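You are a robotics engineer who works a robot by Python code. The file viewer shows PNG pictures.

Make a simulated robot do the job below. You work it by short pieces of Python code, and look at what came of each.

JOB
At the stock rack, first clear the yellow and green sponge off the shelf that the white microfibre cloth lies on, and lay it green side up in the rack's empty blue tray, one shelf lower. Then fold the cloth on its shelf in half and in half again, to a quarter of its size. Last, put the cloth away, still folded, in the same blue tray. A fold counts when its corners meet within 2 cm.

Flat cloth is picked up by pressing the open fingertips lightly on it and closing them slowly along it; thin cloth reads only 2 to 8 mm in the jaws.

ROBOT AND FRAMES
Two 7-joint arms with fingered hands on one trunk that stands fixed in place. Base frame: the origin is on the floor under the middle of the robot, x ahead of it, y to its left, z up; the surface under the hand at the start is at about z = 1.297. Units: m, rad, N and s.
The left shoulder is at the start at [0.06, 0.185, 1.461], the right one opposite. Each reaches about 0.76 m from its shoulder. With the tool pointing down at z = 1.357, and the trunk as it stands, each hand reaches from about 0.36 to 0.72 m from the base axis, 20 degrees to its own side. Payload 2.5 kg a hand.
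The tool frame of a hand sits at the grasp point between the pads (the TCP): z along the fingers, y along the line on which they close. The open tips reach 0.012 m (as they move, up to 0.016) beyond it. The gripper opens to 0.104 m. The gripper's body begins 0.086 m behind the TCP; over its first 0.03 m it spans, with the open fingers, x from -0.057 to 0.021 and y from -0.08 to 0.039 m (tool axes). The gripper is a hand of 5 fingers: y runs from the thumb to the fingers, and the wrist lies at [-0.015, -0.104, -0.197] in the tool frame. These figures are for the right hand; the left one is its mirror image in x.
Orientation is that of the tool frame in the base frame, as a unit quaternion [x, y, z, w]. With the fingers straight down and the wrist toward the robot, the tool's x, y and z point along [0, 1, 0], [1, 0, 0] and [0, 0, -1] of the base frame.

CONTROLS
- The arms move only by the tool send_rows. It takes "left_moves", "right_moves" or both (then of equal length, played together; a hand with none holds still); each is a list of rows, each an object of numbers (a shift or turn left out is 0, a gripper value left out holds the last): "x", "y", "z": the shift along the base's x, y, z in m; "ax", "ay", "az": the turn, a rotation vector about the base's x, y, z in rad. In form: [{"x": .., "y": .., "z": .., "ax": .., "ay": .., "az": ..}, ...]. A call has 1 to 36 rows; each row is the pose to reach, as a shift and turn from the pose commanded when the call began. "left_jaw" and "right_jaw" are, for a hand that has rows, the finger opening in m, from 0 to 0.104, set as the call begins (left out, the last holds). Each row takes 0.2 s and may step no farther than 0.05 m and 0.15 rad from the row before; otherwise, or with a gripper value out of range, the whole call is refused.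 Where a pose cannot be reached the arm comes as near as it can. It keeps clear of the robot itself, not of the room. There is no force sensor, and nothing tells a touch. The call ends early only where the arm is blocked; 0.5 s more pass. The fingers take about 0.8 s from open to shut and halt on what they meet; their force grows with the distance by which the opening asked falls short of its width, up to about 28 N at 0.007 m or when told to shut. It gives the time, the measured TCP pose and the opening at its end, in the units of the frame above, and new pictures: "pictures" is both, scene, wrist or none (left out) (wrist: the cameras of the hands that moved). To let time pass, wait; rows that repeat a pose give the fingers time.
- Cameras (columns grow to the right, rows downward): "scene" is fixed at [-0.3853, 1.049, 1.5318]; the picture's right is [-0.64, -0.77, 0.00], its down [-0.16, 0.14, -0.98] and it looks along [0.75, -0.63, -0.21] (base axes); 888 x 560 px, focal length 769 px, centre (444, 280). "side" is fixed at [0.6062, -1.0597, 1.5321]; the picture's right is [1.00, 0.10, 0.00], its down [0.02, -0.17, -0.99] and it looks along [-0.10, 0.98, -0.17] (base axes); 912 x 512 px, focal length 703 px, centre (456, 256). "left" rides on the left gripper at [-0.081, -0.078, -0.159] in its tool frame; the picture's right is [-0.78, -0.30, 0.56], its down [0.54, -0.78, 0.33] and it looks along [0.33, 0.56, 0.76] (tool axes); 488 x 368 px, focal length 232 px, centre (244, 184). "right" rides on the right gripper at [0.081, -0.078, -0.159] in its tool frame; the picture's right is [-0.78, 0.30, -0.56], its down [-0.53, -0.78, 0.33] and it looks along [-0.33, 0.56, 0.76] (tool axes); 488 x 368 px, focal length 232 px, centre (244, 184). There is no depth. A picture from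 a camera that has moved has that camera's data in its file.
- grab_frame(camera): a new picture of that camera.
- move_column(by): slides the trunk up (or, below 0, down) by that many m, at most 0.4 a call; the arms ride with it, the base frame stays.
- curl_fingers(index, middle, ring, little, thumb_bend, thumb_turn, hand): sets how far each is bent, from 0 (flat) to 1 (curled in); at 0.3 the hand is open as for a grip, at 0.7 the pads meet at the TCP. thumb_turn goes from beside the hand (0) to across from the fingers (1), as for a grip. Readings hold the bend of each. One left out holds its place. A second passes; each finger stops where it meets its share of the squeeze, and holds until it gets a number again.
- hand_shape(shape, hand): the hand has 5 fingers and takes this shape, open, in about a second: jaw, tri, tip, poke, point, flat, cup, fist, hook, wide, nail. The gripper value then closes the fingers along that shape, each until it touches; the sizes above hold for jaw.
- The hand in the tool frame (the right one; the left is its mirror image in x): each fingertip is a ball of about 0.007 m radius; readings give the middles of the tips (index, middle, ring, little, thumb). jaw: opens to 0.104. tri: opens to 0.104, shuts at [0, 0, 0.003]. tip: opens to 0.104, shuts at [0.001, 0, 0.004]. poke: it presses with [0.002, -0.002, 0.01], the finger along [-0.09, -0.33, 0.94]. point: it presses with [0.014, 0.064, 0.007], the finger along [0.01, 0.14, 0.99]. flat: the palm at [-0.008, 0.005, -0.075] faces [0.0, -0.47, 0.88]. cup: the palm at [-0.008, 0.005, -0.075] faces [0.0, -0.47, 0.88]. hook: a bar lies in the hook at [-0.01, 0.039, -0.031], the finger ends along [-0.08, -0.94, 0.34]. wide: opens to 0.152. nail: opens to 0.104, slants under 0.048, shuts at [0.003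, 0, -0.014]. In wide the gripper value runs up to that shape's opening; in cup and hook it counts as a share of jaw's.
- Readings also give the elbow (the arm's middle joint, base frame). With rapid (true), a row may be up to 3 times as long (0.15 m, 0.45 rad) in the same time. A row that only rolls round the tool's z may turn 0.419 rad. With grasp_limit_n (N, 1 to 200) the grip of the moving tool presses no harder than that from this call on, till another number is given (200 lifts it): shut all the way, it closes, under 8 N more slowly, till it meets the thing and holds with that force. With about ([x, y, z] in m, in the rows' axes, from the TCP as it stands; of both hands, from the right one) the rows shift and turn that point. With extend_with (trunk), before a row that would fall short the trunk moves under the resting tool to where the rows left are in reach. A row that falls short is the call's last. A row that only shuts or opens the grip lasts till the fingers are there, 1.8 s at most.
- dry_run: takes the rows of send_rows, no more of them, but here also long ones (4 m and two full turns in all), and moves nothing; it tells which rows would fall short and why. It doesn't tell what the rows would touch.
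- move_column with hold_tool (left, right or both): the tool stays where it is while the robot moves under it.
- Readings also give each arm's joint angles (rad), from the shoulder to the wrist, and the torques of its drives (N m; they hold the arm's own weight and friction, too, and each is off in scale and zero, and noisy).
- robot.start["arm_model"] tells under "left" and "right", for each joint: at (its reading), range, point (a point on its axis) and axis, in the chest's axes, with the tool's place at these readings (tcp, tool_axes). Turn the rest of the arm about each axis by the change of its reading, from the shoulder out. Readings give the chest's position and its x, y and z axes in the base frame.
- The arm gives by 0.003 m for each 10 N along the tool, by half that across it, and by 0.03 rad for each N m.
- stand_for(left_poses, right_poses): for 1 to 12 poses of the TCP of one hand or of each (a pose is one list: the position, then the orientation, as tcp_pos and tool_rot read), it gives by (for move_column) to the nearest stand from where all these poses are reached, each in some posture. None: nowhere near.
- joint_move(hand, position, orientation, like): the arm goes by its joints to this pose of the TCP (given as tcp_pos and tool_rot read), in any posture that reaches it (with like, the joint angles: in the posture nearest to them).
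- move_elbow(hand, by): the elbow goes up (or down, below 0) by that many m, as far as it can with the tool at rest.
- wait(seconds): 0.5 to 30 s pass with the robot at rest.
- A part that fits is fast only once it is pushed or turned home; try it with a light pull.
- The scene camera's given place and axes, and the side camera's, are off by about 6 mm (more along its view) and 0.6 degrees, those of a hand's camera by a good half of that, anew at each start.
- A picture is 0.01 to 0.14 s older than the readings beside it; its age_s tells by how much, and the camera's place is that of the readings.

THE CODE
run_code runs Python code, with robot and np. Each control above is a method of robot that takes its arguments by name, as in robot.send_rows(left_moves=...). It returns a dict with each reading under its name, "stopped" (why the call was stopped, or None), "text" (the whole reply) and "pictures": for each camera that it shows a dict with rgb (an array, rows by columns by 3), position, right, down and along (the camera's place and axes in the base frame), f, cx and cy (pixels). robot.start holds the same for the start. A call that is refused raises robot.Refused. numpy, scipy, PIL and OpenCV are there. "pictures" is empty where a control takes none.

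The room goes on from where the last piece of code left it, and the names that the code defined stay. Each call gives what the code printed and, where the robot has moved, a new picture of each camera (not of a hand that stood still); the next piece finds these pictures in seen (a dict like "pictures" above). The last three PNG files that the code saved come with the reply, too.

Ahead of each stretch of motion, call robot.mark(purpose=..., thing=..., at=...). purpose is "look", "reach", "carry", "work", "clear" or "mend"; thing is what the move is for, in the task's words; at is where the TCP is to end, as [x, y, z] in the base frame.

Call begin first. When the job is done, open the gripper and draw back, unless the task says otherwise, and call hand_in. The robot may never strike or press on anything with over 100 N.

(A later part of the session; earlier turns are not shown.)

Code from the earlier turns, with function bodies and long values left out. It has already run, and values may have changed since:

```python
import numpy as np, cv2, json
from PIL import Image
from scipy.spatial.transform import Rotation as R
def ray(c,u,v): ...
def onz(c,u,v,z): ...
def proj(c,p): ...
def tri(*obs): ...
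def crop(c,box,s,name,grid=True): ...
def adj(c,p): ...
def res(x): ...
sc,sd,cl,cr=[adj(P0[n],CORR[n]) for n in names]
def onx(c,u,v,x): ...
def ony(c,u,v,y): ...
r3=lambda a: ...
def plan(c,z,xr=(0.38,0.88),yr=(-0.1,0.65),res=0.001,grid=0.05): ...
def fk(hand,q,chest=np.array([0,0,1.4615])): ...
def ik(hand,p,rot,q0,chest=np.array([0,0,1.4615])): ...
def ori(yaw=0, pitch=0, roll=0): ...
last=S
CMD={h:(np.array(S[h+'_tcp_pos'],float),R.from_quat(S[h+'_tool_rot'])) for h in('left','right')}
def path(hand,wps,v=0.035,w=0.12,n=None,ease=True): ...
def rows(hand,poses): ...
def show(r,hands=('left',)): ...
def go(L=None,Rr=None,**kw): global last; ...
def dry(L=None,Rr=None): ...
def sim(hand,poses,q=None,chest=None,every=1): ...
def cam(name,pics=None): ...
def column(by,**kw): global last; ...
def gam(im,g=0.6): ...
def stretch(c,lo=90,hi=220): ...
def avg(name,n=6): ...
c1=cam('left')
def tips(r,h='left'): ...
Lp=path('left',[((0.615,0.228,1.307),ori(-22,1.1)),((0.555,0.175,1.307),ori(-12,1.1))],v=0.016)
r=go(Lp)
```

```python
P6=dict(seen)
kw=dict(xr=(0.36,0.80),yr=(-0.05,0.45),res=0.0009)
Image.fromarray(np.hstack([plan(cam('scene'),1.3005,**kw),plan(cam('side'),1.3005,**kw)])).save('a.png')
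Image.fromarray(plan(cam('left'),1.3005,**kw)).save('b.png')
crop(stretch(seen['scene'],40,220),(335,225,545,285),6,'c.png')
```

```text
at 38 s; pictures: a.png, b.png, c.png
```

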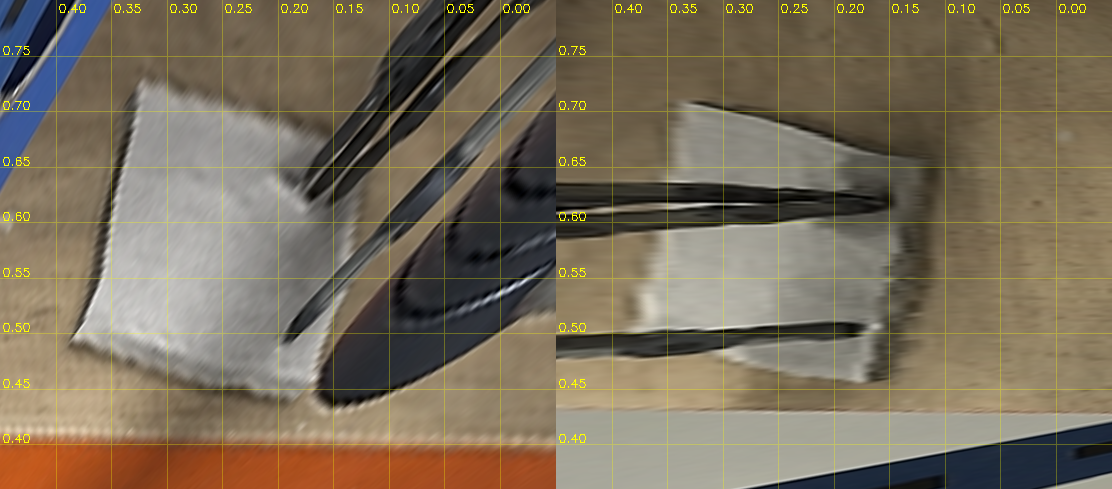

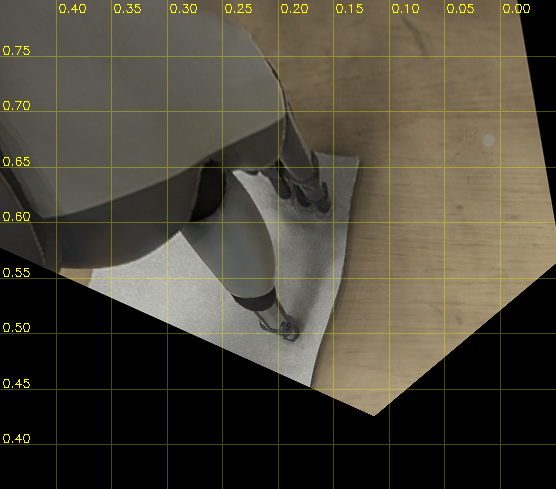

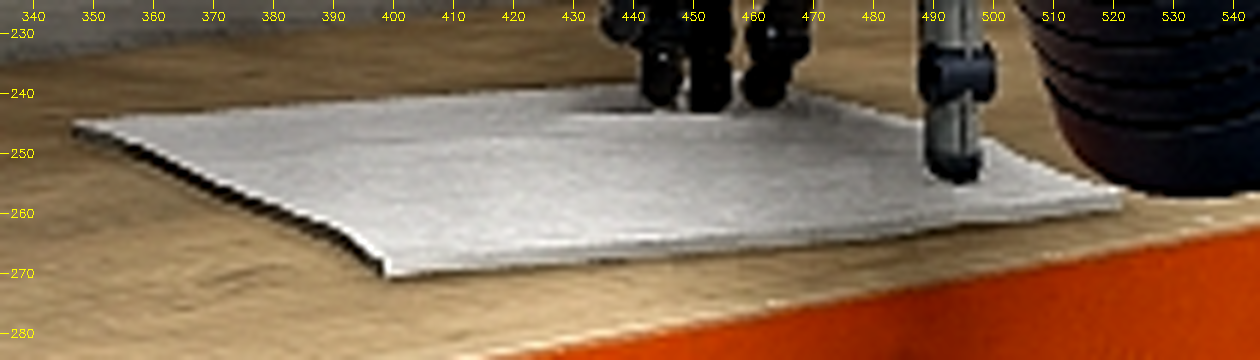

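```python
Lp=path('left',[((0.522,0.12,1.3075),ori(-5,1.1)),((0.499,0.047,1.3075),ori(0,1.1))],v=0.02)
sim('left',Lp,every=3)
r=go(Lp)
print(r['left_fingertips']);print(np.round(tips(r),4))
```

```text
0 tcp [0.55  0.169 1.307] wr [0.447 0.204 1.502] el [0.257 0.353 1.402] cam [0.455 0.105 1.465] q [ 1.13  0.72 -0.85  1.65  0.92 -1.41  0.5 ] e 0.000
3 tcp [0.525 0.128 1.307] wr [0.419 0.154 1.503] el [0.267 0.337 1.397] cam [0.436 0.055 1.465] q [ 1.13  0.65 -0.9   1.79  0.8  -1.54  0.75] e 0.000
6 tcp [0.507 0.081 1.308] wr [0.4   0.1   1.503] el [0.285 0.307 1.393] cam [0.423 0.003 1.465] q [ 1.15  0.52 -0.96  1.84  0.71 -1.67  0.94] e 0.000
9 tcp [0.499 0.047 1.308] wr [0.391 0.062 1.503] el [0.297 0.279 1.392] cam [ 0.418 -0.034  1.465] q [ 1.17  0.41 -1.    1.83  0.65 -1.74  1.04] e 0.000
t 42.6 stopped None chest [-0.0002, 0.0013, 1.4796]
left tcp [0.4993, 0.0472, 1.3105] cmd [0.499  0.047  1.3075] roterr [ 0.003 -0.003 -0.001] w 0.0925 elbow [0.3008, 0.2803, 1.3942]
  q [1.187, 0.422, -1.012, 1.836, 0.667, -1.742, 1.047] tau [8.17, -0.06, 3.14, 1.28, -0.42, 0.23, 0.08]
[[-0.0064, 0.0567, 0.0034], [0.0102, 0.0592, 0.0045], [0.0278, 0.0603, 0.0001], [0.0434, 0.0561, -0.0192], [0.0005, -0.0561, 0.0019]]
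[[0.5561 0.0407 1.3084]
 [0.5586 0.0573 1.3074]
 [0.5596 0.0749 1.3118]
 [0.555  0.0905 1.3311]
 [0.4433 0.0478 1.3073]]
at 43 s; pictures: scene, left, side
```

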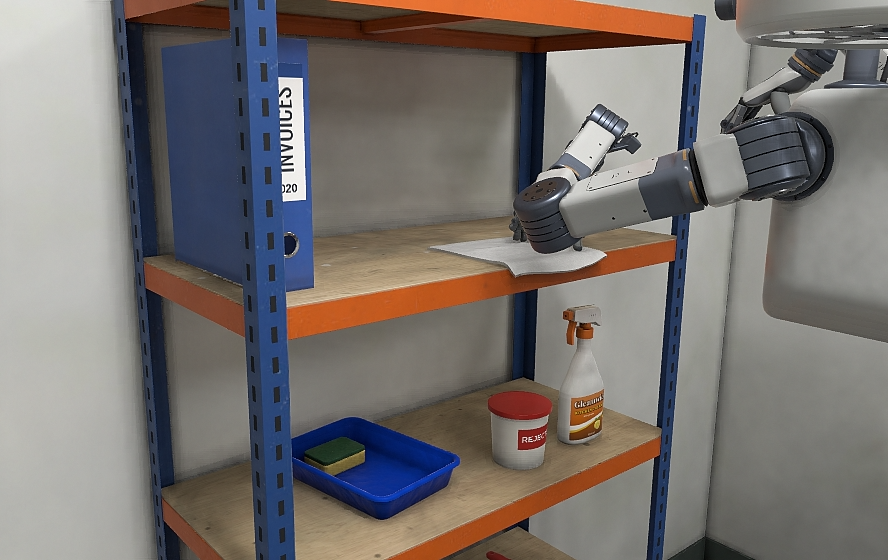

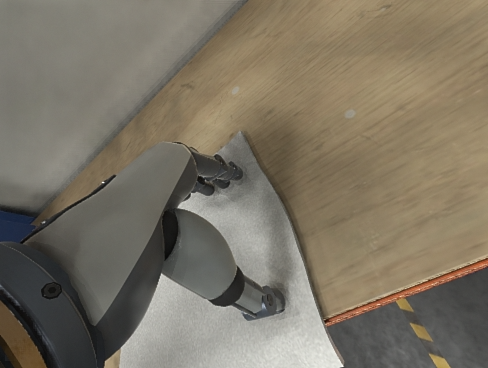

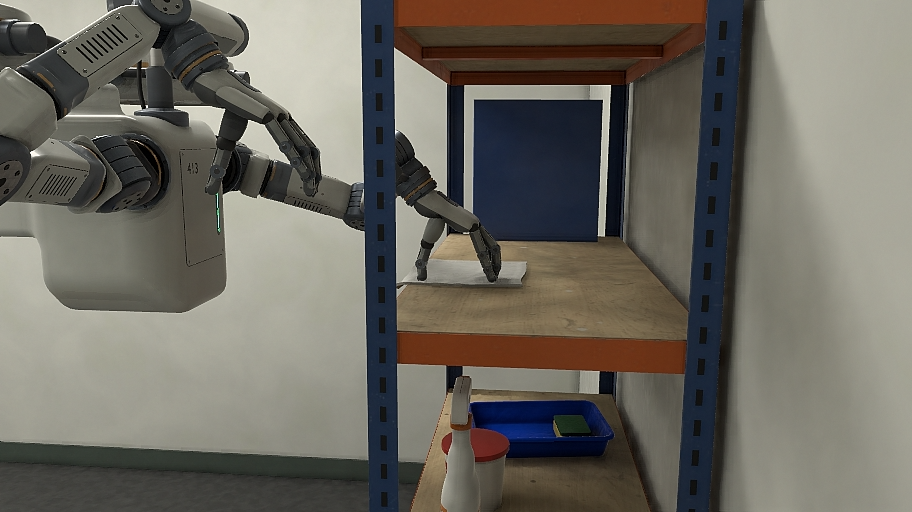

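```python
P7=dict(seen)
crop(stretch(seen['scene'],30,220),(420,225,630,295),6,'a.png')
crop(stretch(seen['side'],20,190),(390,245,540,305),8,'b.png')
kw=dict(xr=(0.36,0.66),yr=(-0.05,0.30),res=0.0006)
Image.fromarray(np.hstack([plan(cam('left'),1.3005,**kw),plan(cam('scene'),1.3005,**kw)])).save('c.png')
c2=cam('scene')
for p in [(0.394,0.022,1.3005),(0.394,0.238,1.3005),(0.61,0.238,1.3005),(0.609,0.022,1.3005)]: print(p,proj(c2,p).round(1),proj(cam('side'),p).round(1))
```

```text
(0.394, 0.022, 1.3005) [610.4 251.3] [387.3 281.4]
(0.394, 0.238, 1.3005) [519.3 268.2] [409.  258.2]
(0.61, 0.238, 1.3005) [427.7 248.3] [523.5 261.1]
(0.609, 0.022, 1.3005) [517.6 235.3] [522.8 285.2]
at 43 s; pictures: a.png, b.png, c.png
```

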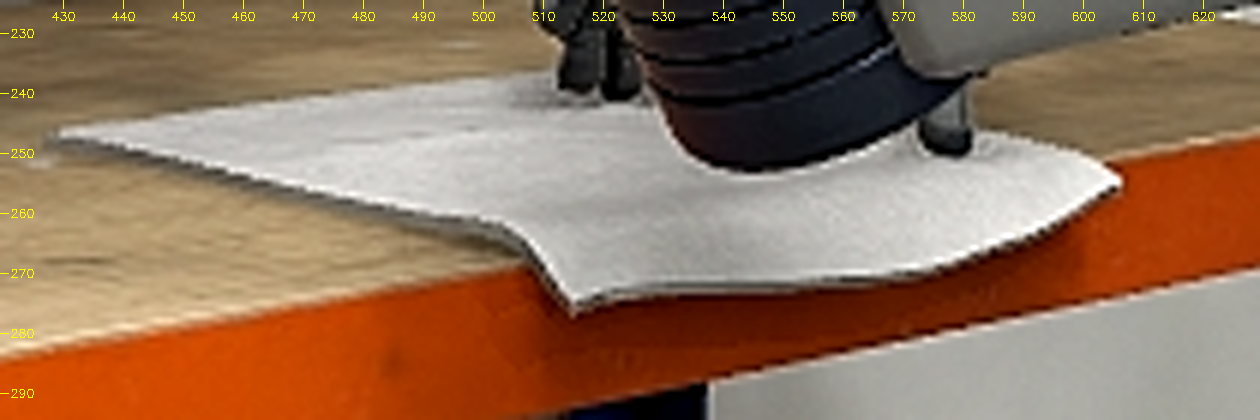

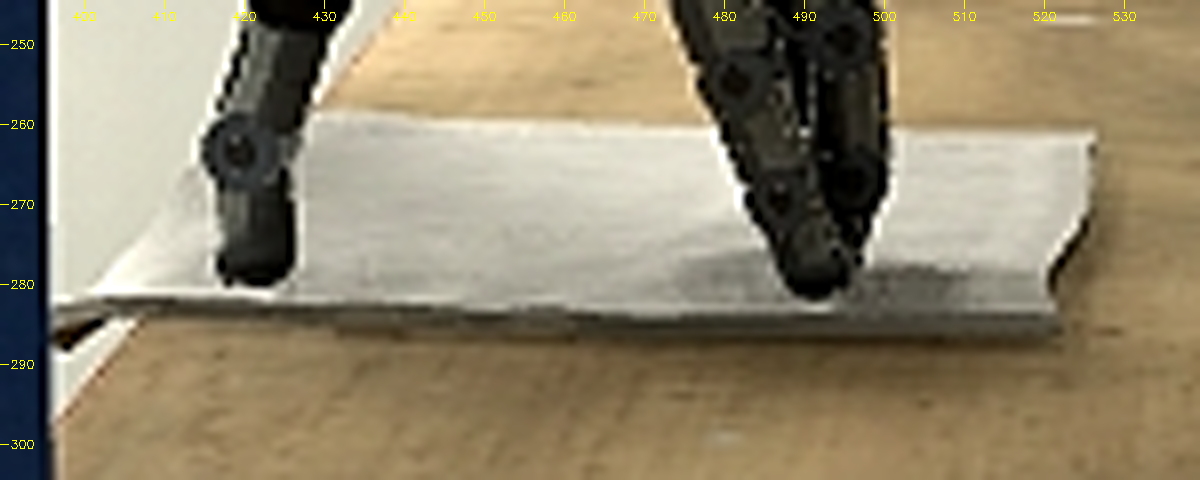

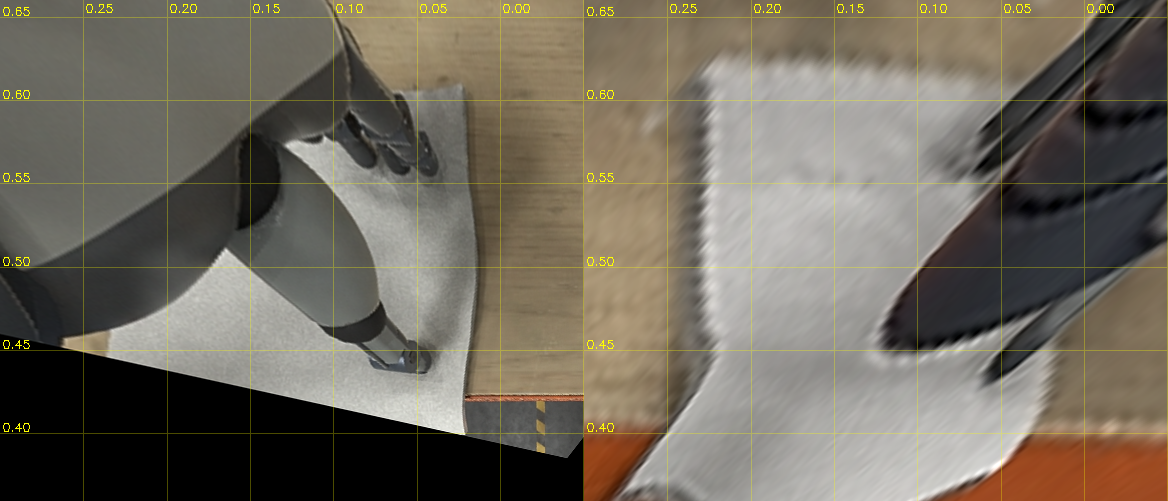

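```python
def pair(wl,wr,v=0.035,w=0.12,n=None):
    if n is None: n=max(len(path('left',wl,v,w)),len(path('right',wr,v,w)))
    return path('left',wl,v,w,n=n),path('right',wr,v,w,n=n)
print('chest front',r3(ony(cam('side'),226,260,-0.08)),r3(ony(cam('side'),190,310,-0.12)),r3(onx(cam('scene'),765,280,0.12)))
sav=dict(CMD)
yl,yr=0.220,0.040
YL,YR=-10,22
wl=[((0.497,0.05,1.335),ori(0,3)),((0.43,0.15,1.345),ori(-5,25)),((0.38,yl+0.003,1.325),ori(YL,48)),((0.372,yl+0.005,1.297),ori(YL,57))]
wr=[((0.33,-0.14,1.41),ori(15,15)),((0.365,-0.03,1.335),ori(YR,42)),((0.372,yr-0.012,1.297),ori(YR,57))]
L1,R1=pair(wl,wr)
ql=sim('left',L1,every=3);qr=sim('right',R1,every=3)
r=dry(L1,R1)
CMD['left']=L1[-1];CMD['right']=R1[-1]
seq=[(0.416,1.295,57),(0.417,1.313,57),(0.385,1.34,35),(0.35,1.345,12),(0.385,1.382,3),(0.435,1.372,-8),(0.468,1.33,-15)]
L2,R2=pair([((x,yl,z),ori(YL,p)) for x,z,p in seq],[((x,yr,z),ori(YR,p)) for x,z,p in seq],v=0.03)
print();sim('left',L2,ql,every=2);sim('right',R2,qr,every=2)
CMD.update(sav)
print(len(L1),len(L2))
r=dry(L1[::2]+L2,R1[::2]+R2)
```

```text
chest front [ 0.174 -0.08   1.347] [ 0.135 -0.12   1.281] [0.12  0.032 1.3  ]
0 tcp [0.498 0.048 1.324] wr [0.387 0.063 1.518] el [0.301 0.28  1.401] cam [ 0.415 -0.033  1.481] q [ 1.22  0.42 -1.    1.85  0.68 -1.77  1.05] e 0.000
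3 tcp [0.461 0.104 1.344] wr [0.306 0.128 1.504] el [0.251 0.357 1.392] cam [0.337 0.03  1.475] q [ 1.09  0.74 -0.93  2.29  0.58 -1.68  1.1 ] e 0.000
6 tcp [0.409 0.183 1.342] wr [0.252 0.244 1.457] el [0.095 0.452 1.444] cam [0.249 0.121 1.433] q [ 0.42  1.43 -0.5   2.51  0.44 -0.9   1.19] e 0.026
9 tcp [0.377 0.224 1.319] wr [0.171 0.292 1.348] el [-0.076  0.374  1.34 ] cam [0.193 0.174 1.359] q [-0.87  0.74  0.42  2.51 -0.29 -0.19  1.08] e 0.011
11 tcp [0.372 0.225 1.297] wr [0.156 0.278 1.317] el [-0.101  0.322  1.309] cam [0.185 0.176 1.318] q [-0.84  0.5   0.33  2.48 -0.43 -0.04  1.  ] e 0.000
0 tcp [ 0.295 -0.228  1.463] wr [ 0.189 -0.263  1.657] el [ 0.088 -0.451  1.508] cam [ 0.199 -0.164  1.62 ] q [ 2.18  1.49 -1.23  2.38 -1.3   1.67 -2.37] e 0.000
3 tcp [ 0.326 -0.151  1.417] wr [ 0.215 -0.206  1.607] el [ 0.146 -0.439  1.51 ] cam [ 0.197 -0.101  1.554] q [ 1.81  1.29 -1.09  2.51 -1.61  1.47 -2.14] e 0.016
6 tcp [ 0.354 -0.074  1.365] wr [ 0.252 -0.144  1.527] el [ 0.241 -0.353  1.371] cam [ 0.187 -0.047  1.462] q [ 0.96  0.72 -0.66  2.51 -2.37  1.67 -2.25] e 0.045
9 tcp [0.37  0.002 1.314] wr [ 0.215 -0.151  1.355] el [ 0.027 -0.279  1.228] cam [0.18  0.012 1.356] q [-0.2   0.38 -0.35  2.51 -2.86  0.63 -3.  ] e 0.024
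11 tcp [0.372 0.028 1.297] wr [ 0.218 -0.143  1.329] el [ 0.021 -0.284  1.231] cam [0.179 0.037 1.318] q [-0.23  0.41 -0.41  2.43 -2.86  0.43 -3.  ] e 0.028
left hand would fall short: row 6, 7, 8, 9, 10, 11, 12 (row 6: joint 4 at its end (1 is at the shoulder); short by 0.018 m and 0.052 rad; another posture of the arm reaches the last pose; with extend_with the robot looks for a place from which the rows are in reach)
right hand would fall short: row 3, 4, 5, 6, 7, 8, 9, 10, 11, 12 (row 3: joint 4 at its end (1 is at the shoulder); short by 0.021 m and 0.052 rad; another posture of the arm reaches the last pose; with extend_with the robot looks for a place from which the rows are in reach)
left fingertips at the last pose, as now bent (base frame): [[0.405, 0.213, 1.343], [0.409, 0.229, 1.344], [0.41, 0.247, 1.347], [0.394, 0.264, 1.354], [0.343, 0.229, 1.249]]
right fingertips at the last pose, as now bent (base frame): [[0.402, 0.047, 1.343], [0.409, 0.031, 1.344], [0.413, 0.014, 1.346], [0.403, -0.006, 1.355], [0.344, 0.017, 1.246]]

0 tcp [0.392 0.223 1.296] wr [0.175 0.276 1.316] el [-0.079  0.333  1.299] cam [0.204 0.173 1.317] q [-0.74  0.56  0.27  2.44 -0.42 -0.11  1.01] e 0.000
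2 tcp [0.417 0.22  1.315] wr [0.201 0.273 1.338] el [-0.04   0.365  1.303] cam [0.23  0.171 1.339] q [-0.61  0.71  0.22  2.45 -0.34 -0.28  1.03] e 0.000
4 tcp [0.399 0.22  1.335] wr [0.209 0.295 1.398] el [-0.01   0.436  1.402] cam [0.222 0.169 1.398] q [-0.89  1.14  0.59  2.51 -0.01 -0.43  1.2 ] e 0.016
6 tcp [0.375 0.22  1.341] wr [0.224 0.303 1.467] el [0.013 0.441 1.4  ] cam [0.217 0.166 1.441] q [-0.69  1.17  0.77  2.51  0.96 -0.8   0.56] e 0.024
8 tcp [0.352 0.22  1.343] wr [0.233 0.284 1.516] el [0.072 0.438 1.38 ] cam [0.22  0.161 1.474] q [-0.06  1.17  0.44  2.51  1.18 -1.37  0.57] e 0.019
10 tcp [0.374 0.22  1.377] wr [0.257 0.256 1.564] el [0.083 0.449 1.54 ] cam [0.269 0.156 1.528] q [-0.08  1.77  0.41  2.42  1.42 -1.1   0.85] e 0.000
12 tcp [0.43  0.22  1.374] wr [0.354 0.249 1.582] el [0.146 0.403 1.616] cam [0.358 0.15  1.541] q [-0.46  2.17  0.6   2.01  1.76 -0.96  0.66] e 0.000
14 tcp [0.463 0.22  1.341] wr [0.412 0.244 1.557] el [0.195 0.376 1.617] cam [0.412 0.147 1.514] q [-0.7   2.32  0.66  1.78  1.88 -0.94  0.54] e 0.000
15 tcp [0.468 0.22  1.33 ] wr [0.421 0.243 1.548] el [0.204 0.372 1.614] cam [0.42  0.146 1.504] q [-0.74  2.34  0.66  1.74  1.89 -0.93  0.52] e 0.000
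0 tcp [0.391 0.033 1.296] wr [ 0.236 -0.136  1.326] el [ 0.04  -0.276  1.226] cam [0.198 0.043 1.317] q [-0.15  0.38 -0.43  2.36 -2.86  0.44 -3.  ] e 0.026
2 tcp [0.417 0.04  1.314] wr [ 0.259 -0.126  1.347] el [ 0.074 -0.259  1.22 ] cam [0.224 0.049 1.338] q [-0.01  0.31 -0.44  2.33 -2.86  0.56 -3.  ] e 0.024
4 tcp [0.4   0.04  1.335] wr [ 0.249 -0.118  1.414] el [ 0.115 -0.224  1.218] cam [0.216 0.053 1.398] q [ 0.14  0.18 -0.43  2.48 -2.86  1.12 -3.  ] e 0.023
6 tcp [0.376 0.04  1.341] wr [ 0.207 -0.045  1.461] el [ 0.288 -0.238  1.615] cam [0.209 0.06  1.441] q [ 2.15  0.27 -2.1   2.51 -2.67  1.41 -0.94] e 0.000
8 tcp [0.352 0.04  1.343] wr [ 0.213 -0.032  1.503] el [ 0.271 -0.25   1.635] cam [0.211 0.07  1.474] q [ 2.23  0.31 -1.96  2.45 -2.26  1.22 -1.12] e 0.000
10 tcp [0.374 0.04  1.376] wr [ 0.266 -0.02   1.563] el [ 0.26  -0.268  1.641] cam [0.258 0.081 1.528] q [ 2.27  0.39 -1.86  2.2  -1.82  1.09 -1.58] e 0.000
12 tcp [0.43  0.04  1.374] wr [ 0.361 -0.004  1.582] el [ 0.284 -0.251  1.615] cam [0.345 0.093 1.541] q [ 2.13  0.32 -1.84  1.78 -1.53  1.13 -2.04] e 0.000
14 tcp [0.463 0.04  1.341] wr [0.418 0.006 1.557] el [ 0.305 -0.227  1.586] cam [0.397 0.101 1.514] q [ 2.    0.23 -1.86  1.52 -1.45  1.15 -2.25] e 0.000
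15 tcp [0.468 0.04  1.33 ] wr [0.427 0.007 1.548] el [ 0.309 -0.223  1.579] cam [0.406 0.102 1.504] q [ 1.97  0.21 -1.87  1.47 -1.45  1.15 -2.28] e 0.000
12 16
left hand would fall short: row 4, 5, 6, 7, 8, 9, 10, 11, 12, 13, 14, 15, 16 (row 4: joint 4 at its end (1 is at the shoulder); short by 0.046 m and 0.175 rad; another posture of the arm reaches the last pose; with extend_with the robot looks for a place from which the rows are in reach)
right hand would fall short: row 2, 3, 4, 5, 6, 7, 8, 9, 10, 11, 12, 13, 14, 15, 16 (row 2: joint 4 at its end (1 is at the shoulder); short by 0.021 m and 0.052 rad; the last pose is in reach with the trunk moved by -0.05 m; with extend_with the robot looks for a place from which the rows are in reach)
left fingertips at the last pose, as now bent (base frame): [[0.521, 0.204, 1.312], [0.525, 0.221, 1.31], [0.53, 0.237, 1.314], [0.534, 0.252, 1.333], [0.415, 0.227, 1.343]]
right fingertips at the last pose, as now bent (base frame): [[0.517, 0.067, 1.311], [0.524, 0.051, 1.31], [0.532, 0.036, 1.314], [0.54, 0.023, 1.333], [0.415, 0.019, 1.343]]
at 47 s; pictures: scene, side
```

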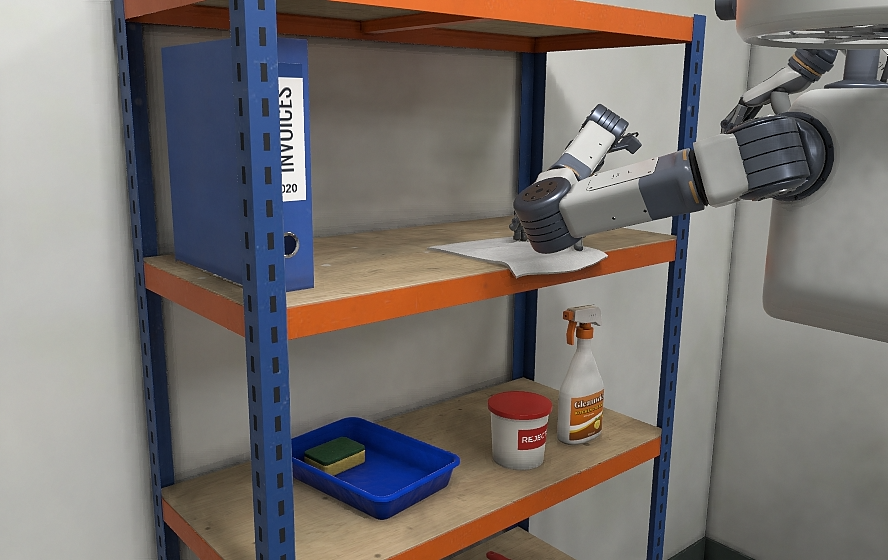

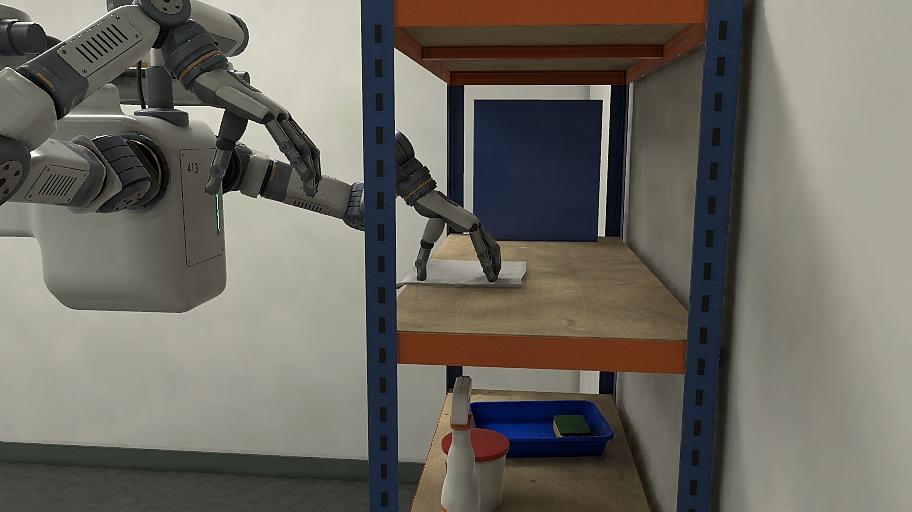

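```python
c2=cam('scene')
print('kink',r3(ony(c2,503,261.5,0.236)),'corner',r3(ony(c2,515.5,274.5,0.238)),r3(ony(c2,606,254,0.022)),'mid',r3(onx(c2,575,269,0.398)))
sav=dict(CMD)
def trial(P,YL,YR,chz,flip):
    ch=np.array([0,0,chz])
    seq=[(0.385,1.285,P),(0.412,1.283,P),(0.414,1.318,P),(0.44,1.365,P-8),(0.50,1.385,8),(0.55,1.365,-5),(0.572,1.33,-12)]
    for h,y,Y,q0 in(('left',0.22,YL,[0.2,1.0,-0.3,2.4,0.6,-0.9,0.6]),('right',0.04,YR,[0.4,0.7,-0.6,2.3,0.5,-1.0,0.6] if flip else [1.6,0.7,-1.4,2.3,-2.0,1.2,-2.0])):
        CMD[h]=(np.array([0.385,y,1.285]),ori(Y,P))
        q,e,_=ik(h,*CMD[h],np.array(q0),ch)
        sim(h,path(h,[((x,y,z),ori(Y,p)) for x,z,p in seq],v=0.03),q,ch,every=3);print()
    CMD.update(sav)
trial(36,-20,25,1.52,True)
trial(36,-20,25,1.48,False)
```

```text
kink [0.431 0.236 1.305] corner [0.402 0.238 1.29 ] [0.403 0.022 1.295] mid [0.398 0.106 1.281]
0 tcp [0.396 0.22  1.284] wr [0.213 0.303 1.382] el [-0.028  0.403  1.385] cam [0.221 0.197 1.367] q [-0.7   0.91  0.31  2.37  0.59 -0.35  0.31] e 0.000
3 tcp [0.423 0.22  1.344] wr [0.246 0.3   1.455] el [0.025 0.432 1.414] cam [0.254 0.195 1.437] q [-0.49  1.12  0.37  2.4   0.76 -0.6   0.46] e 0.000
6 tcp [0.473 0.22  1.381] wr [0.332 0.287 1.541] el [0.126 0.435 1.601] cam [0.333 0.185 1.512] q [-0.51  1.93  0.43  2.13  1.18 -0.5   0.76] e 0.000
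9 tcp [0.54  0.22  1.372] wr [0.454 0.267 1.572] el [0.222 0.371 1.631] cam [0.444 0.169 1.533] q [-0.89  2.33  0.74  1.56  1.91 -0.7   0.21] e 0.000
12 tcp [0.572 0.22  1.33 ] wr [0.52  0.255 1.545] el [0.276 0.326 1.602] cam [0.504 0.159 1.502] q [-1.15  2.54  0.84  1.16  2.09 -0.87  0.  ] e 0.000

0 tcp [0.396 0.04  1.284] wr [ 0.22  -0.058  1.382] el [ 0.109 -0.263  1.265] cam [0.22  0.047 1.367] q [ 0.14  0.35 -0.89  2.33 -0.37 -1.05  0.66] e 0.000
3 tcp [0.423 0.04  1.344] wr [ 0.254 -0.055  1.455] el [ 0.178 -0.235  1.282] cam [0.252 0.05  1.437] q [ 0.41  0.24 -0.8   2.35 -0.09 -1.36  0.54] e 0.000
6 tcp [0.473 0.04  1.381] wr [ 0.338 -0.039  1.541] el [ 0.263 -0.187  1.34 ] cam [0.331 0.063 1.512] q [ 0.79  0.05 -0.63  2.02  0.26 -1.7   0.42] e 0.000
9 tcp [0.54  0.04  1.372] wr [ 0.458 -0.015  1.572] el [ 0.306 -0.153  1.411] cam [0.44  0.083 1.533] q [ 1.09 -0.08 -0.56  1.37  0.42 -1.72  0.27] e 0.000
12 tcp [0.572 0.04  1.33 ] wr [5.230e-01 1.000e-03 1.545e+00] el [ 0.315 -0.127  1.451] cam [0.499 0.095 1.502] q [ 1.24 -0.18 -0.55  0.85  0.45 -1.57  0.14] e 0.000

0 tcp [0.396 0.22  1.284] wr [0.213 0.303 1.382] el [-0.026  0.393  1.329] cam [0.221 0.197 1.367] q [-0.63  0.85  0.44  2.46  0.83 -0.55  0.14] e 0.000
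3 tcp [0.423 0.22  1.344] wr [0.246 0.3   1.455] el [0.039 0.428 1.363] cam [0.254 0.195 1.437] q [-0.33  1.09  0.44  2.44  0.94 -0.79  0.37] e 0.000
6 tcp [0.473 0.22  1.381] wr [0.332 0.287 1.541] el [0.118 0.434 1.57 ] cam [0.333 0.185 1.512] q [-0.41  1.94  0.48  2.11  1.4  -0.59  0.61] e 0.000
9 tcp [0.54  0.22  1.372] wr [0.454 0.267 1.572] el [0.215 0.368 1.605] cam [0.444 0.169 1.533] q [-0.82  2.35  0.76  1.52  1.99 -0.8   0.16] e 0.000
12 tcp [0.572 0.22  1.33 ] wr [0.52  0.255 1.545] el [0.27  0.323 1.58 ] cam [0.504 0.159 1.502] q [-1.07  2.55  0.84  1.13  2.14 -0.96 -0.02] e 0.000

0 tcp [0.396 0.04  1.284] wr [ 0.215 -0.048  1.386] el [ 0.254 -0.086  1.641] cam [0.22  0.047 1.367] q [ 2.33 -0.34 -2.57  2.41 -2.86  1.42 -0.19] e 0.004
3 tcp [0.423 0.04  1.344] wr [ 0.254 -0.055  1.455] el [ 0.245 -0.192  1.677] cam [0.252 0.05  1.437] q [ 2.44  0.07 -2.45  2.38 -2.86  1.08 -0.55] e 0.000
6 tcp [0.473 0.04  1.381] wr [ 0.338 -0.039  1.541] el [ 0.195 -0.172  1.714] cam [0.331 0.063 1.512] q [ 2.68 -0.01 -2.57  2.   -2.34  0.3  -0.92] e 0.000
9 tcp [0.54  0.04  1.372] wr [ 0.458 -0.015  1.572] el [ 0.287 -0.203  1.627] cam [0.44  0.083 1.533] q [ 2.19  0.13 -2.19  1.32 -1.19  0.78 -2.49] e 0.000
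12 tcp [0.572 0.04  1.33 ] wr [5.230e-01 1.000e-03 1.545e+00] el [ 0.316 -0.156  1.565] cam [0.499 0.095 1.502] q [ 1.93 -0.04 -2.12  0.81 -1.05  1.03 -2.82] e 0.000
at 47 s; pictures: none, as the robot has not moved
```

```python
sav=dict(CMD)
def oL(p,r=25,y=-6): return ori(y,p,-r)
def oR(p,r=20,y=8): return ori(y,p,r)
yl,yr=0.220,0.040
seq=[(0.4265,1.300,55,1),(0.4255,1.330,55,1),(0.45,1.365,38,1),(0.50,1.382,15,.9),(0.55,1.362,-3,.7),(0.572,1.33,-12,.6)]
for chz in (1.48,1.53):
    print('=====',chz)
    ch=np.array([0,0,chz])
    CMD.update(sav)
    q,e,_=ik('left',*CMD['left'],np.array(last['left_joint angles']),ch)
    L1=path('left',[((0.497,0.05,1.335),ori(0,3)),((0.45,0.15,1.35),oL(25,12)),((0.40,yl,1.335),oL(48,23)),((0.392,yl,1.30),oL(55))])
    q=sim('left',L1,q,ch,every=3);CMD['left']=L1[-1]
    sim('left',path('left',[((x,yl,z),oL(p,25*k)) for x,z,p,k in seq],v=0.03),q,ch,every=3)
    print('right')
    for q0 in ([0.0,0.6,-0.6,2.2,-0.2,-0.7,0.5],[0.0,0.6,-0.6,2.2,-2.7,0.7,-2.6]):
        CMD['right']=(np.array([0.392,yr,1.30]),oR(55))
        q,e,_=ik('right',*CMD['right'],np.array(q0),ch)
        sim('right',path('right',[((x,yr,z),oR(p,20*k)) for x,z,p,k in seq],v=0.03),q,ch,every=4);print()
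CMD.update(sav)
```

```text
===== 1.48
0 tcp [0.498 0.048 1.325] wr [0.387 0.063 1.518] el [0.301 0.28  1.402] cam [ 0.415 -0.033  1.481] q [ 1.21  0.42 -1.    1.85  0.68 -1.77  1.05] e 0.000
3 tcp [0.474 0.101 1.348] wr [0.324 0.151 1.507] el [0.238 0.366 1.388] cam [0.35  0.049 1.488] q [ 1.03  0.79 -0.83  2.24  0.68 -1.52  1.05] e 0.000
6 tcp [0.435 0.176 1.349] wr [0.256 0.263 1.453] el [0.082 0.455 1.475] cam [0.273 0.157 1.456] q [ 0.62  1.56 -0.76  2.47  0.39 -0.62  1.43] e 0.000
9 tcp [0.399 0.22  1.334] wr [0.209 0.332 1.371] el [0.015 0.451 1.498] cam [0.214 0.228 1.393] q [ 1.12  1.82 -1.72  2.37 -1.49 -0.49  3.  ] e 0.000
11 tcp [0.392 0.22  1.3  ] wr [0.2   0.332 1.314] el [0.087 0.452 1.516] cam [0.202 0.234 1.338] q [-0.3   1.77 -0.67  2.26 -1.58 -1.02  3.  ] e 0.002
0 tcp [0.41 0.22 1.3 ] wr [0.217 0.331 1.314] el [0.08  0.454 1.498] cam [0.219 0.234 1.338] q [-0.22  1.7  -0.65  2.22 -1.57 -0.9   3.  ] e 0.003
3 tcp [0.43  0.22  1.345] wr [0.242 0.336 1.379] el [0.015 0.449 1.439] cam [0.244 0.233 1.402] q [ 2.05  1.84 -2.43  2.28 -1.5  -0.21  3.  ] e 0.000
6 tcp [0.464 0.22  1.373] wr [0.296 0.333 1.469] el [0.077 0.445 1.555] cam [0.306 0.228 1.486] q [ 0.03  1.87 -0.25  2.19 -0.09 -0.09  2.2 ] e 0.000
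9 tcp [0.507 0.22  1.381] wr [0.377 0.321 1.533] el [0.153 0.368 1.656] cam [0.392 0.216 1.538] q [-0.38  2.39  0.05  1.86  0.15  0.2   2.48] e 0.000
12 tcp [0.557 0.22  1.355] wr [0.478 0.307 1.546] el [0.233 0.327 1.633] cam [0.494 0.195 1.538] q [-0.77  2.57  0.31  1.34 -0.28  0.63  3.  ] e 0.002
14 tcp [0.572 0.22  1.33 ] wr [0.51  0.312 1.527] el [0.26  0.325 1.598] cam [0.528 0.187 1.517] q [-0.96  2.57  0.46  1.12 -0.36  0.79  3.  ] e 0.007
right
0 tcp [0.41 0.04 1.3 ] wr [ 0.216 -0.07   1.318] el [ 0.021 -0.209  1.213] cam [0.219 0.035 1.338] q [-0.2   0.13 -0.61  2.3  -0.48 -0.47  0.6 ] e 0.000
4 tcp [0.44  0.04  1.358] wr [ 0.254 -0.068  1.418] el [ 0.131 -0.184  1.219] cam [0.261 0.037 1.433] q [ 0.2   0.04 -0.59  2.38 -0.15 -1.12  0.49] e 0.000
8 tcp [0.491 0.04  1.381] wr [ 0.347 -0.057  1.521] el [ 0.247 -0.131  1.292] cam [0.359 0.049 1.524] q [ 0.71 -0.17 -0.38  2.02  0.1  -1.72  0.46] e 0.000
12 tcp [0.557 0.04  1.355] wr [ 0.481 -0.032  1.553] el [ 0.303 -0.115  1.382] cam [0.491 0.073 1.536] q [ 1.11 -0.24 -0.26  1.25  0.19 -1.77  0.41] e 0.000
14 tcp [0.572 0.04  1.33 ] wr [ 0.518 -0.024  1.537] el [ 0.31  -0.112  1.406] cam [0.526 0.08  1.515] q [ 1.21 -0.26 -0.24  0.96  0.21 -1.7   0.38] e 0.000

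0 tcp [0.41 0.04 1.3 ] wr [ 0.244 -0.116  1.315] el [ 0.034 -0.233  1.215] cam [0.219 0.035 1.338] q [-0.17  0.21 -0.43  2.29 -2.86  0.41 -3.  ] e 0.016
4 tcp [0.44  0.04  1.358] wr [ 0.278 -0.111  1.411] el [ 0.115 -0.169  1.215] cam [0.261 0.037 1.433] q [ 0.13 -0.03 -0.33  2.36 -2.86  1.05 -3.  ] e 0.014
8 tcp [0.491 0.04  1.381] wr [ 0.347 -0.057  1.521] el [ 0.25  -0.256  1.66 ] cam [0.359 0.049 1.524] q [ 2.38  0.32 -2.32  2.02 -2.37  0.62 -0.92] e 0.000
12 tcp [0.557 0.04  1.355] wr [ 0.481 -0.032  1.553] el [ 0.302 -0.216  1.598] cam [0.491 0.073 1.536] q [ 2.06  0.18 -2.11  1.25 -1.25  0.82 -2.19] e 0.000
14 tcp [0.572 0.04  1.33 ] wr [ 0.518 -0.024  1.537] el [ 0.317 -0.188  1.565] cam [0.526 0.08  1.515] q [ 1.92  0.08 -2.06  0.96 -1.15  0.97 -2.39] e 0.000

===== 1.53
0 tcp [0.498 0.048 1.325] wr [0.387 0.063 1.518] el [0.289 0.287 1.427] cam [ 0.415 -0.033  1.481] q [ 1.11  0.45 -1.06  1.86  0.59 -1.67  1.08] e 0.000
3 tcp [0.474 0.101 1.348] wr [0.324 0.151 1.507] el [0.221 0.375 1.423] cam [0.35  0.049 1.488] q [ 0.92  0.84 -0.93  2.24  0.54 -1.38  1.11] e 0.000
6 tcp [0.435 0.176 1.349] wr [0.256 0.263 1.453] el [0.087 0.453 1.508] cam [0.273 0.157 1.456] q [ 0.52  1.51 -0.88  2.42  0.03 -0.59  1.62] e 0.000
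9 tcp [0.399 0.22  1.334] wr [0.209 0.332 1.371] el [0.059 0.455 1.545] cam [0.214 0.228 1.393] q [ 0.43  1.69 -1.27  2.26 -1.55 -0.74  3.  ] e 0.000
11 tcp [0.392 0.22  1.3  ] wr [0.199 0.331 1.314] el [0.073 0.454 1.507] cam [0.202 0.234 1.338] q [ 0.33  1.54 -1.32  2.11 -1.72 -0.94  3.  ] e 0.002
0 tcp [0.41 0.22 1.3 ] wr [0.217 0.331 1.314] el [0.1   0.452 1.513] cam [0.219 0.234 1.338] q [ 1.57  1.46 -2.57  2.07 -1.64 -0.99  3.  ] e 0.002
3 tcp [0.43  0.22  1.345] wr [0.24  0.332 1.38 ] el [0.049 0.455 1.508] cam [0.244 0.233 1.402] q [ 1.93  1.68 -2.57  2.2  -1.55 -0.5   3.  ] e 0.002
6 tcp [0.464 0.22  1.373] wr [0.296 0.333 1.469] el [0.073 0.455 1.525] cam [0.306 0.228 1.486] q [ 1.63  1.59 -1.88  2.16  0.67 -0.17  1.17] e 0.000
9 tcp [0.507 0.22  1.381] wr [0.377 0.321 1.533] el [0.146 0.441 1.544] cam [0.392 0.216 1.538] q [ 1.79  1.31 -1.82  1.88  1.51 -0.6   0.6 ] e 0.000
12 tcp [0.557 0.22  1.355] wr [0.479 0.3   1.549] el [0.235 0.39  1.56 ] cam [0.494 0.195 1.538] q [ 1.77  0.93 -1.8   1.37  1.77 -0.92  0.41] e 0.000
14 tcp [0.572 0.22  1.33 ] wr [0.516 0.292 1.534] el [0.265 0.36  1.553] cam [0.528 0.187 1.517] q [ 1.7   0.78 -1.8   1.14  1.83 -1.    0.31] e 0.000
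right
0 tcp [0.41 0.04 1.3 ] wr [ 0.216 -0.07   1.318] el [-0.011 -0.19   1.269] cam [0.219 0.035 1.338] q [-0.33  0.05 -0.52  2.15 -0.42 -0.21  0.48] e 0.000
4 tcp [0.44  0.04  1.358] wr [ 0.254 -0.068  1.418] el [ 0.081 -0.184  1.26 ] cam [0.261 0.037 1.433] q [ 0.01  0.03 -0.56  2.3  -0.17 -0.87  0.42] e 0.000
8 tcp [0.491 0.04  1.381] wr [ 0.347 -0.057  1.521] el [ 0.211 -0.132  1.311] cam [0.359 0.049 1.524] q [ 0.53 -0.17 -0.39  2.03  0.05 -1.57  0.4 ] e 0.000
12 tcp [0.557 0.04  1.355] wr [ 0.481 -0.032  1.553] el [ 0.287 -0.114  1.4  ] cam [0.491 0.073 1.536] q [ 0.97 -0.25 -0.26  1.28  0.14 -1.69  0.38] e 0.000
14 tcp [0.572 0.04  1.33 ] wr [ 0.518 -0.024  1.537] el [ 0.299 -0.111  1.426] cam [0.526 0.08  1.515] q [ 1.08 -0.26 -0.23  0.99  0.16 -1.62  0.35] e 0.000

0 tcp [0.41 0.04 1.3 ] wr [ 0.243 -0.114  1.314] el [ 0.022 -0.244  1.269] cam [0.219 0.035 1.338] q [-0.21  0.25 -0.46  2.13 -2.86  0.18 -3.  ] e 0.015
4 tcp [0.44  0.04  1.358] wr [ 0.276 -0.108  1.411] el [ 0.08 -0.19  1.26] cam [0.261 0.037 1.433] q [ 0.01  0.05 -0.36  2.28 -2.86  0.83 -3.  ] e 0.013
8 tcp [0.491 0.04  1.381] wr [ 0.347 -0.057  1.521] el [ 0.291 -0.291  1.623] cam [0.359 0.049 1.524] q [ 1.99  0.47 -2.07  2.03 -2.53  0.87 -1.11] e 0.000
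12 tcp [0.557 0.04  1.355] wr [ 0.481 -0.032  1.553] el [ 0.318 -0.23   1.6  ] cam [0.491 0.073 1.536] q [ 1.86  0.23 -1.96  1.28 -1.54  0.86 -2.08] e 0.000
14 tcp [0.572 0.04  1.33 ] wr [ 0.518 -0.024  1.537] el [ 0.327 -0.199  1.572] cam [0.526 0.08  1.515] q [ 1.75  0.12 -1.91  0.99 -1.41  0.96 -2.31] e 0.000
at 47 s; pictures: none, as the robot has not moved
```

```python
def swivel_set(hand,p,rot,ch,q0,n=30,step=0.12):
    """walk along the null space"""
    out=[];q,e,pts=ik(hand,p,rot,np.array(q0,float),ch)
    for sgn in(1,-1):
        qq=q.copy();prev=None;lst=[]
        for i in range(n):
            a,b,_=fk(hand,qq,ch);J=np.zeros((6,7))
            for j in range(7):
                d=qq.copy();d[j]+=1e-5;a2,b2,_=fk(hand,d,ch);J[:3,j]=(a2-a)/1e-5;J[3:,j]=(b2*b.inv()).as_rotvec()/1e-5
            nv=np.linalg.svd(J)[2][-1]
            if prev is None: nv=nv*sgn*np.sign(nv[2])
            elif nv@prev<0: nv=-nv
            prev=nv;qq,e,pts=ik(hand,p,rot,qq+nv*step,ch)
            if e>0.002: break
            lst.append((qq.copy(),pts[3]))
        out=out+lst if sgn==1 else lst[::-1]+[(q,fk(hand,q,ch)[2][3])]+out
    return out
ch=np.array(last['chest position'])
sav=dict(CMD)
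L1=path('left',[((0.497,0.05,1.34),ori(0,5)),((0.455,0.08,1.355),oL(32,3,-3)),((0.405,0.13,1.345),oL(52,10)),((0.39,0.19,1.32),oL(55,18)),((0.39,yl,1.30),oL(55,20))])
q=sim('left',L1,every=2);CMD['left']=L1[-1]
print();sim('left',path('left',[((x,yl,z),oL(p,20*k)) for x,z,p,k in seq],v=0.03),q,every=3)
CMD.update(sav)
r=dry(L1)
for q,el in swivel_set('right',np.array([0.37,0.0,1.33]),oR(50),ch,[0.0,0.6,-0.6,2.2,-0.2,-0.7,0.5],n=10,step=0.25): print(np.round(q,2),r3(el))
```

```text
0 tcp [0.498 0.048 1.325] wr [0.385 0.063 1.517] el [0.301 0.281 1.401] cam [ 0.413 -0.033  1.48 ] q [ 1.21  0.42 -1.    1.86  0.67 -1.77  1.05] e 0.000
2 tcp [0.49  0.056 1.348] wr [0.345 0.077 1.517] el [0.291 0.303 1.399] cam [ 0.378 -0.021  1.487] q [ 1.19  0.51 -1.    2.06  0.57 -1.75  1.11] e 0.000
4 tcp [0.469 0.07  1.354] wr [0.293 0.1   1.489] el [0.264 0.337 1.385] cam [3.280e-01 1.000e-03 1.469e+00] q [ 1.09  0.65 -1.03  2.32  0.36 -1.67  1.19] e 0.000
6 tcp [0.444 0.088 1.354] wr [0.252 0.13  1.45 ] el [0.216 0.372 1.359] cam [0.279 0.031 1.441] q [ 0.86  0.82 -0.99  2.51  0.07 -1.5   1.22] e 0.005
8 tcp [0.414 0.116 1.348] wr [0.231 0.193 1.373] el [0.09  0.407 1.326] cam [0.232 0.077 1.405] q [ 0.09  0.99 -0.54  2.51 -0.41 -0.82  1.34] e 0.028
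10 tcp [0.394 0.163 1.333] wr [0.196 0.257 1.349] el [-0.011  0.415  1.354] cam [0.204 0.145 1.373] q [-0.65  1.    0.11  2.51 -0.82 -0.37  1.78] e 0.008
12 tcp [0.39  0.211 1.307] wr [0.191 0.312 1.325] el [-0.063  0.37   1.323] cam [0.199 0.207 1.344] q [-0.76  0.72  0.38  2.36 -0.81  0.1   1.79] e 0.000
13 tcp [0.39 0.22 1.3 ] wr [0.192 0.323 1.318] el [-0.066  0.362  1.316] cam [0.199 0.218 1.338] q [-0.74  0.68  0.4   2.31 -0.8   0.18  1.77] e 0.000

0 tcp [0.408 0.22  1.3  ] wr [0.21  0.323 1.318] el [-0.046  0.374  1.315] cam [0.217 0.218 1.338] q [-0.67  0.74  0.34  2.27 -0.8   0.13  1.79] e 0.000
3 tcp [0.429 0.22  1.344] wr [0.234 0.323 1.381] el [1.000e-03 4.390e-01 1.401e+00] cam [0.242 0.218 1.399] q [-0.82  1.17  0.51  2.35 -0.55 -0.15  1.92] e 0.000
6 tcp [0.463 0.22  1.372] wr [0.29  0.318 1.474] el [0.069 0.457 1.474] cam [0.303 0.213 1.484] q [-1.12  1.52  1.11  2.25  0.95 -0.42  0.95] e 0.000
9 tcp [0.506 0.22  1.382] wr [0.373 0.308 1.538] el [0.148 0.439 1.522] cam [0.389 0.203 1.536] q [-1.05  1.87  1.17  1.9   1.52 -0.73  0.66] e 0.000
12 tcp [0.557 0.22  1.355] wr [0.478 0.289 1.553] el [0.234 0.381 1.549] cam [0.492 0.185 1.536] q [-1.15  2.27  1.18  1.36  1.85 -0.98  0.42] e 0.000
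14 tcp [0.572 0.22  1.33 ] wr [0.515 0.282 1.537] el [0.264 0.346 1.559] cam [0.527 0.178 1.515] q [-1.15  2.45  1.    1.13  2.07 -0.99  0.27] e 0.000
left hand would fall short: row 7, 8, 9, 10, 11, 12, 13, 14 (row 7: joint 4 at its end (1 is at the shoulder); short by 0.004 m and 0.017 rad; another posture of the arm reaches the last pose; with extend_with the robot looks for a place from which the rows are in reach)
left fingertips at the last pose, as now bent (base frame): [[0.423, 0.21, 1.346], [0.431, 0.224, 1.344], [0.435, 0.241, 1.343], [0.425, 0.263, 1.347], [0.359, 0.222, 1.253]]
[-0.39  0.08 -0.47  2.51 -0.1  -0.53  0.2 ] [-0.025 -0.195  1.223]
at 49 s; pictures: scene, side
```

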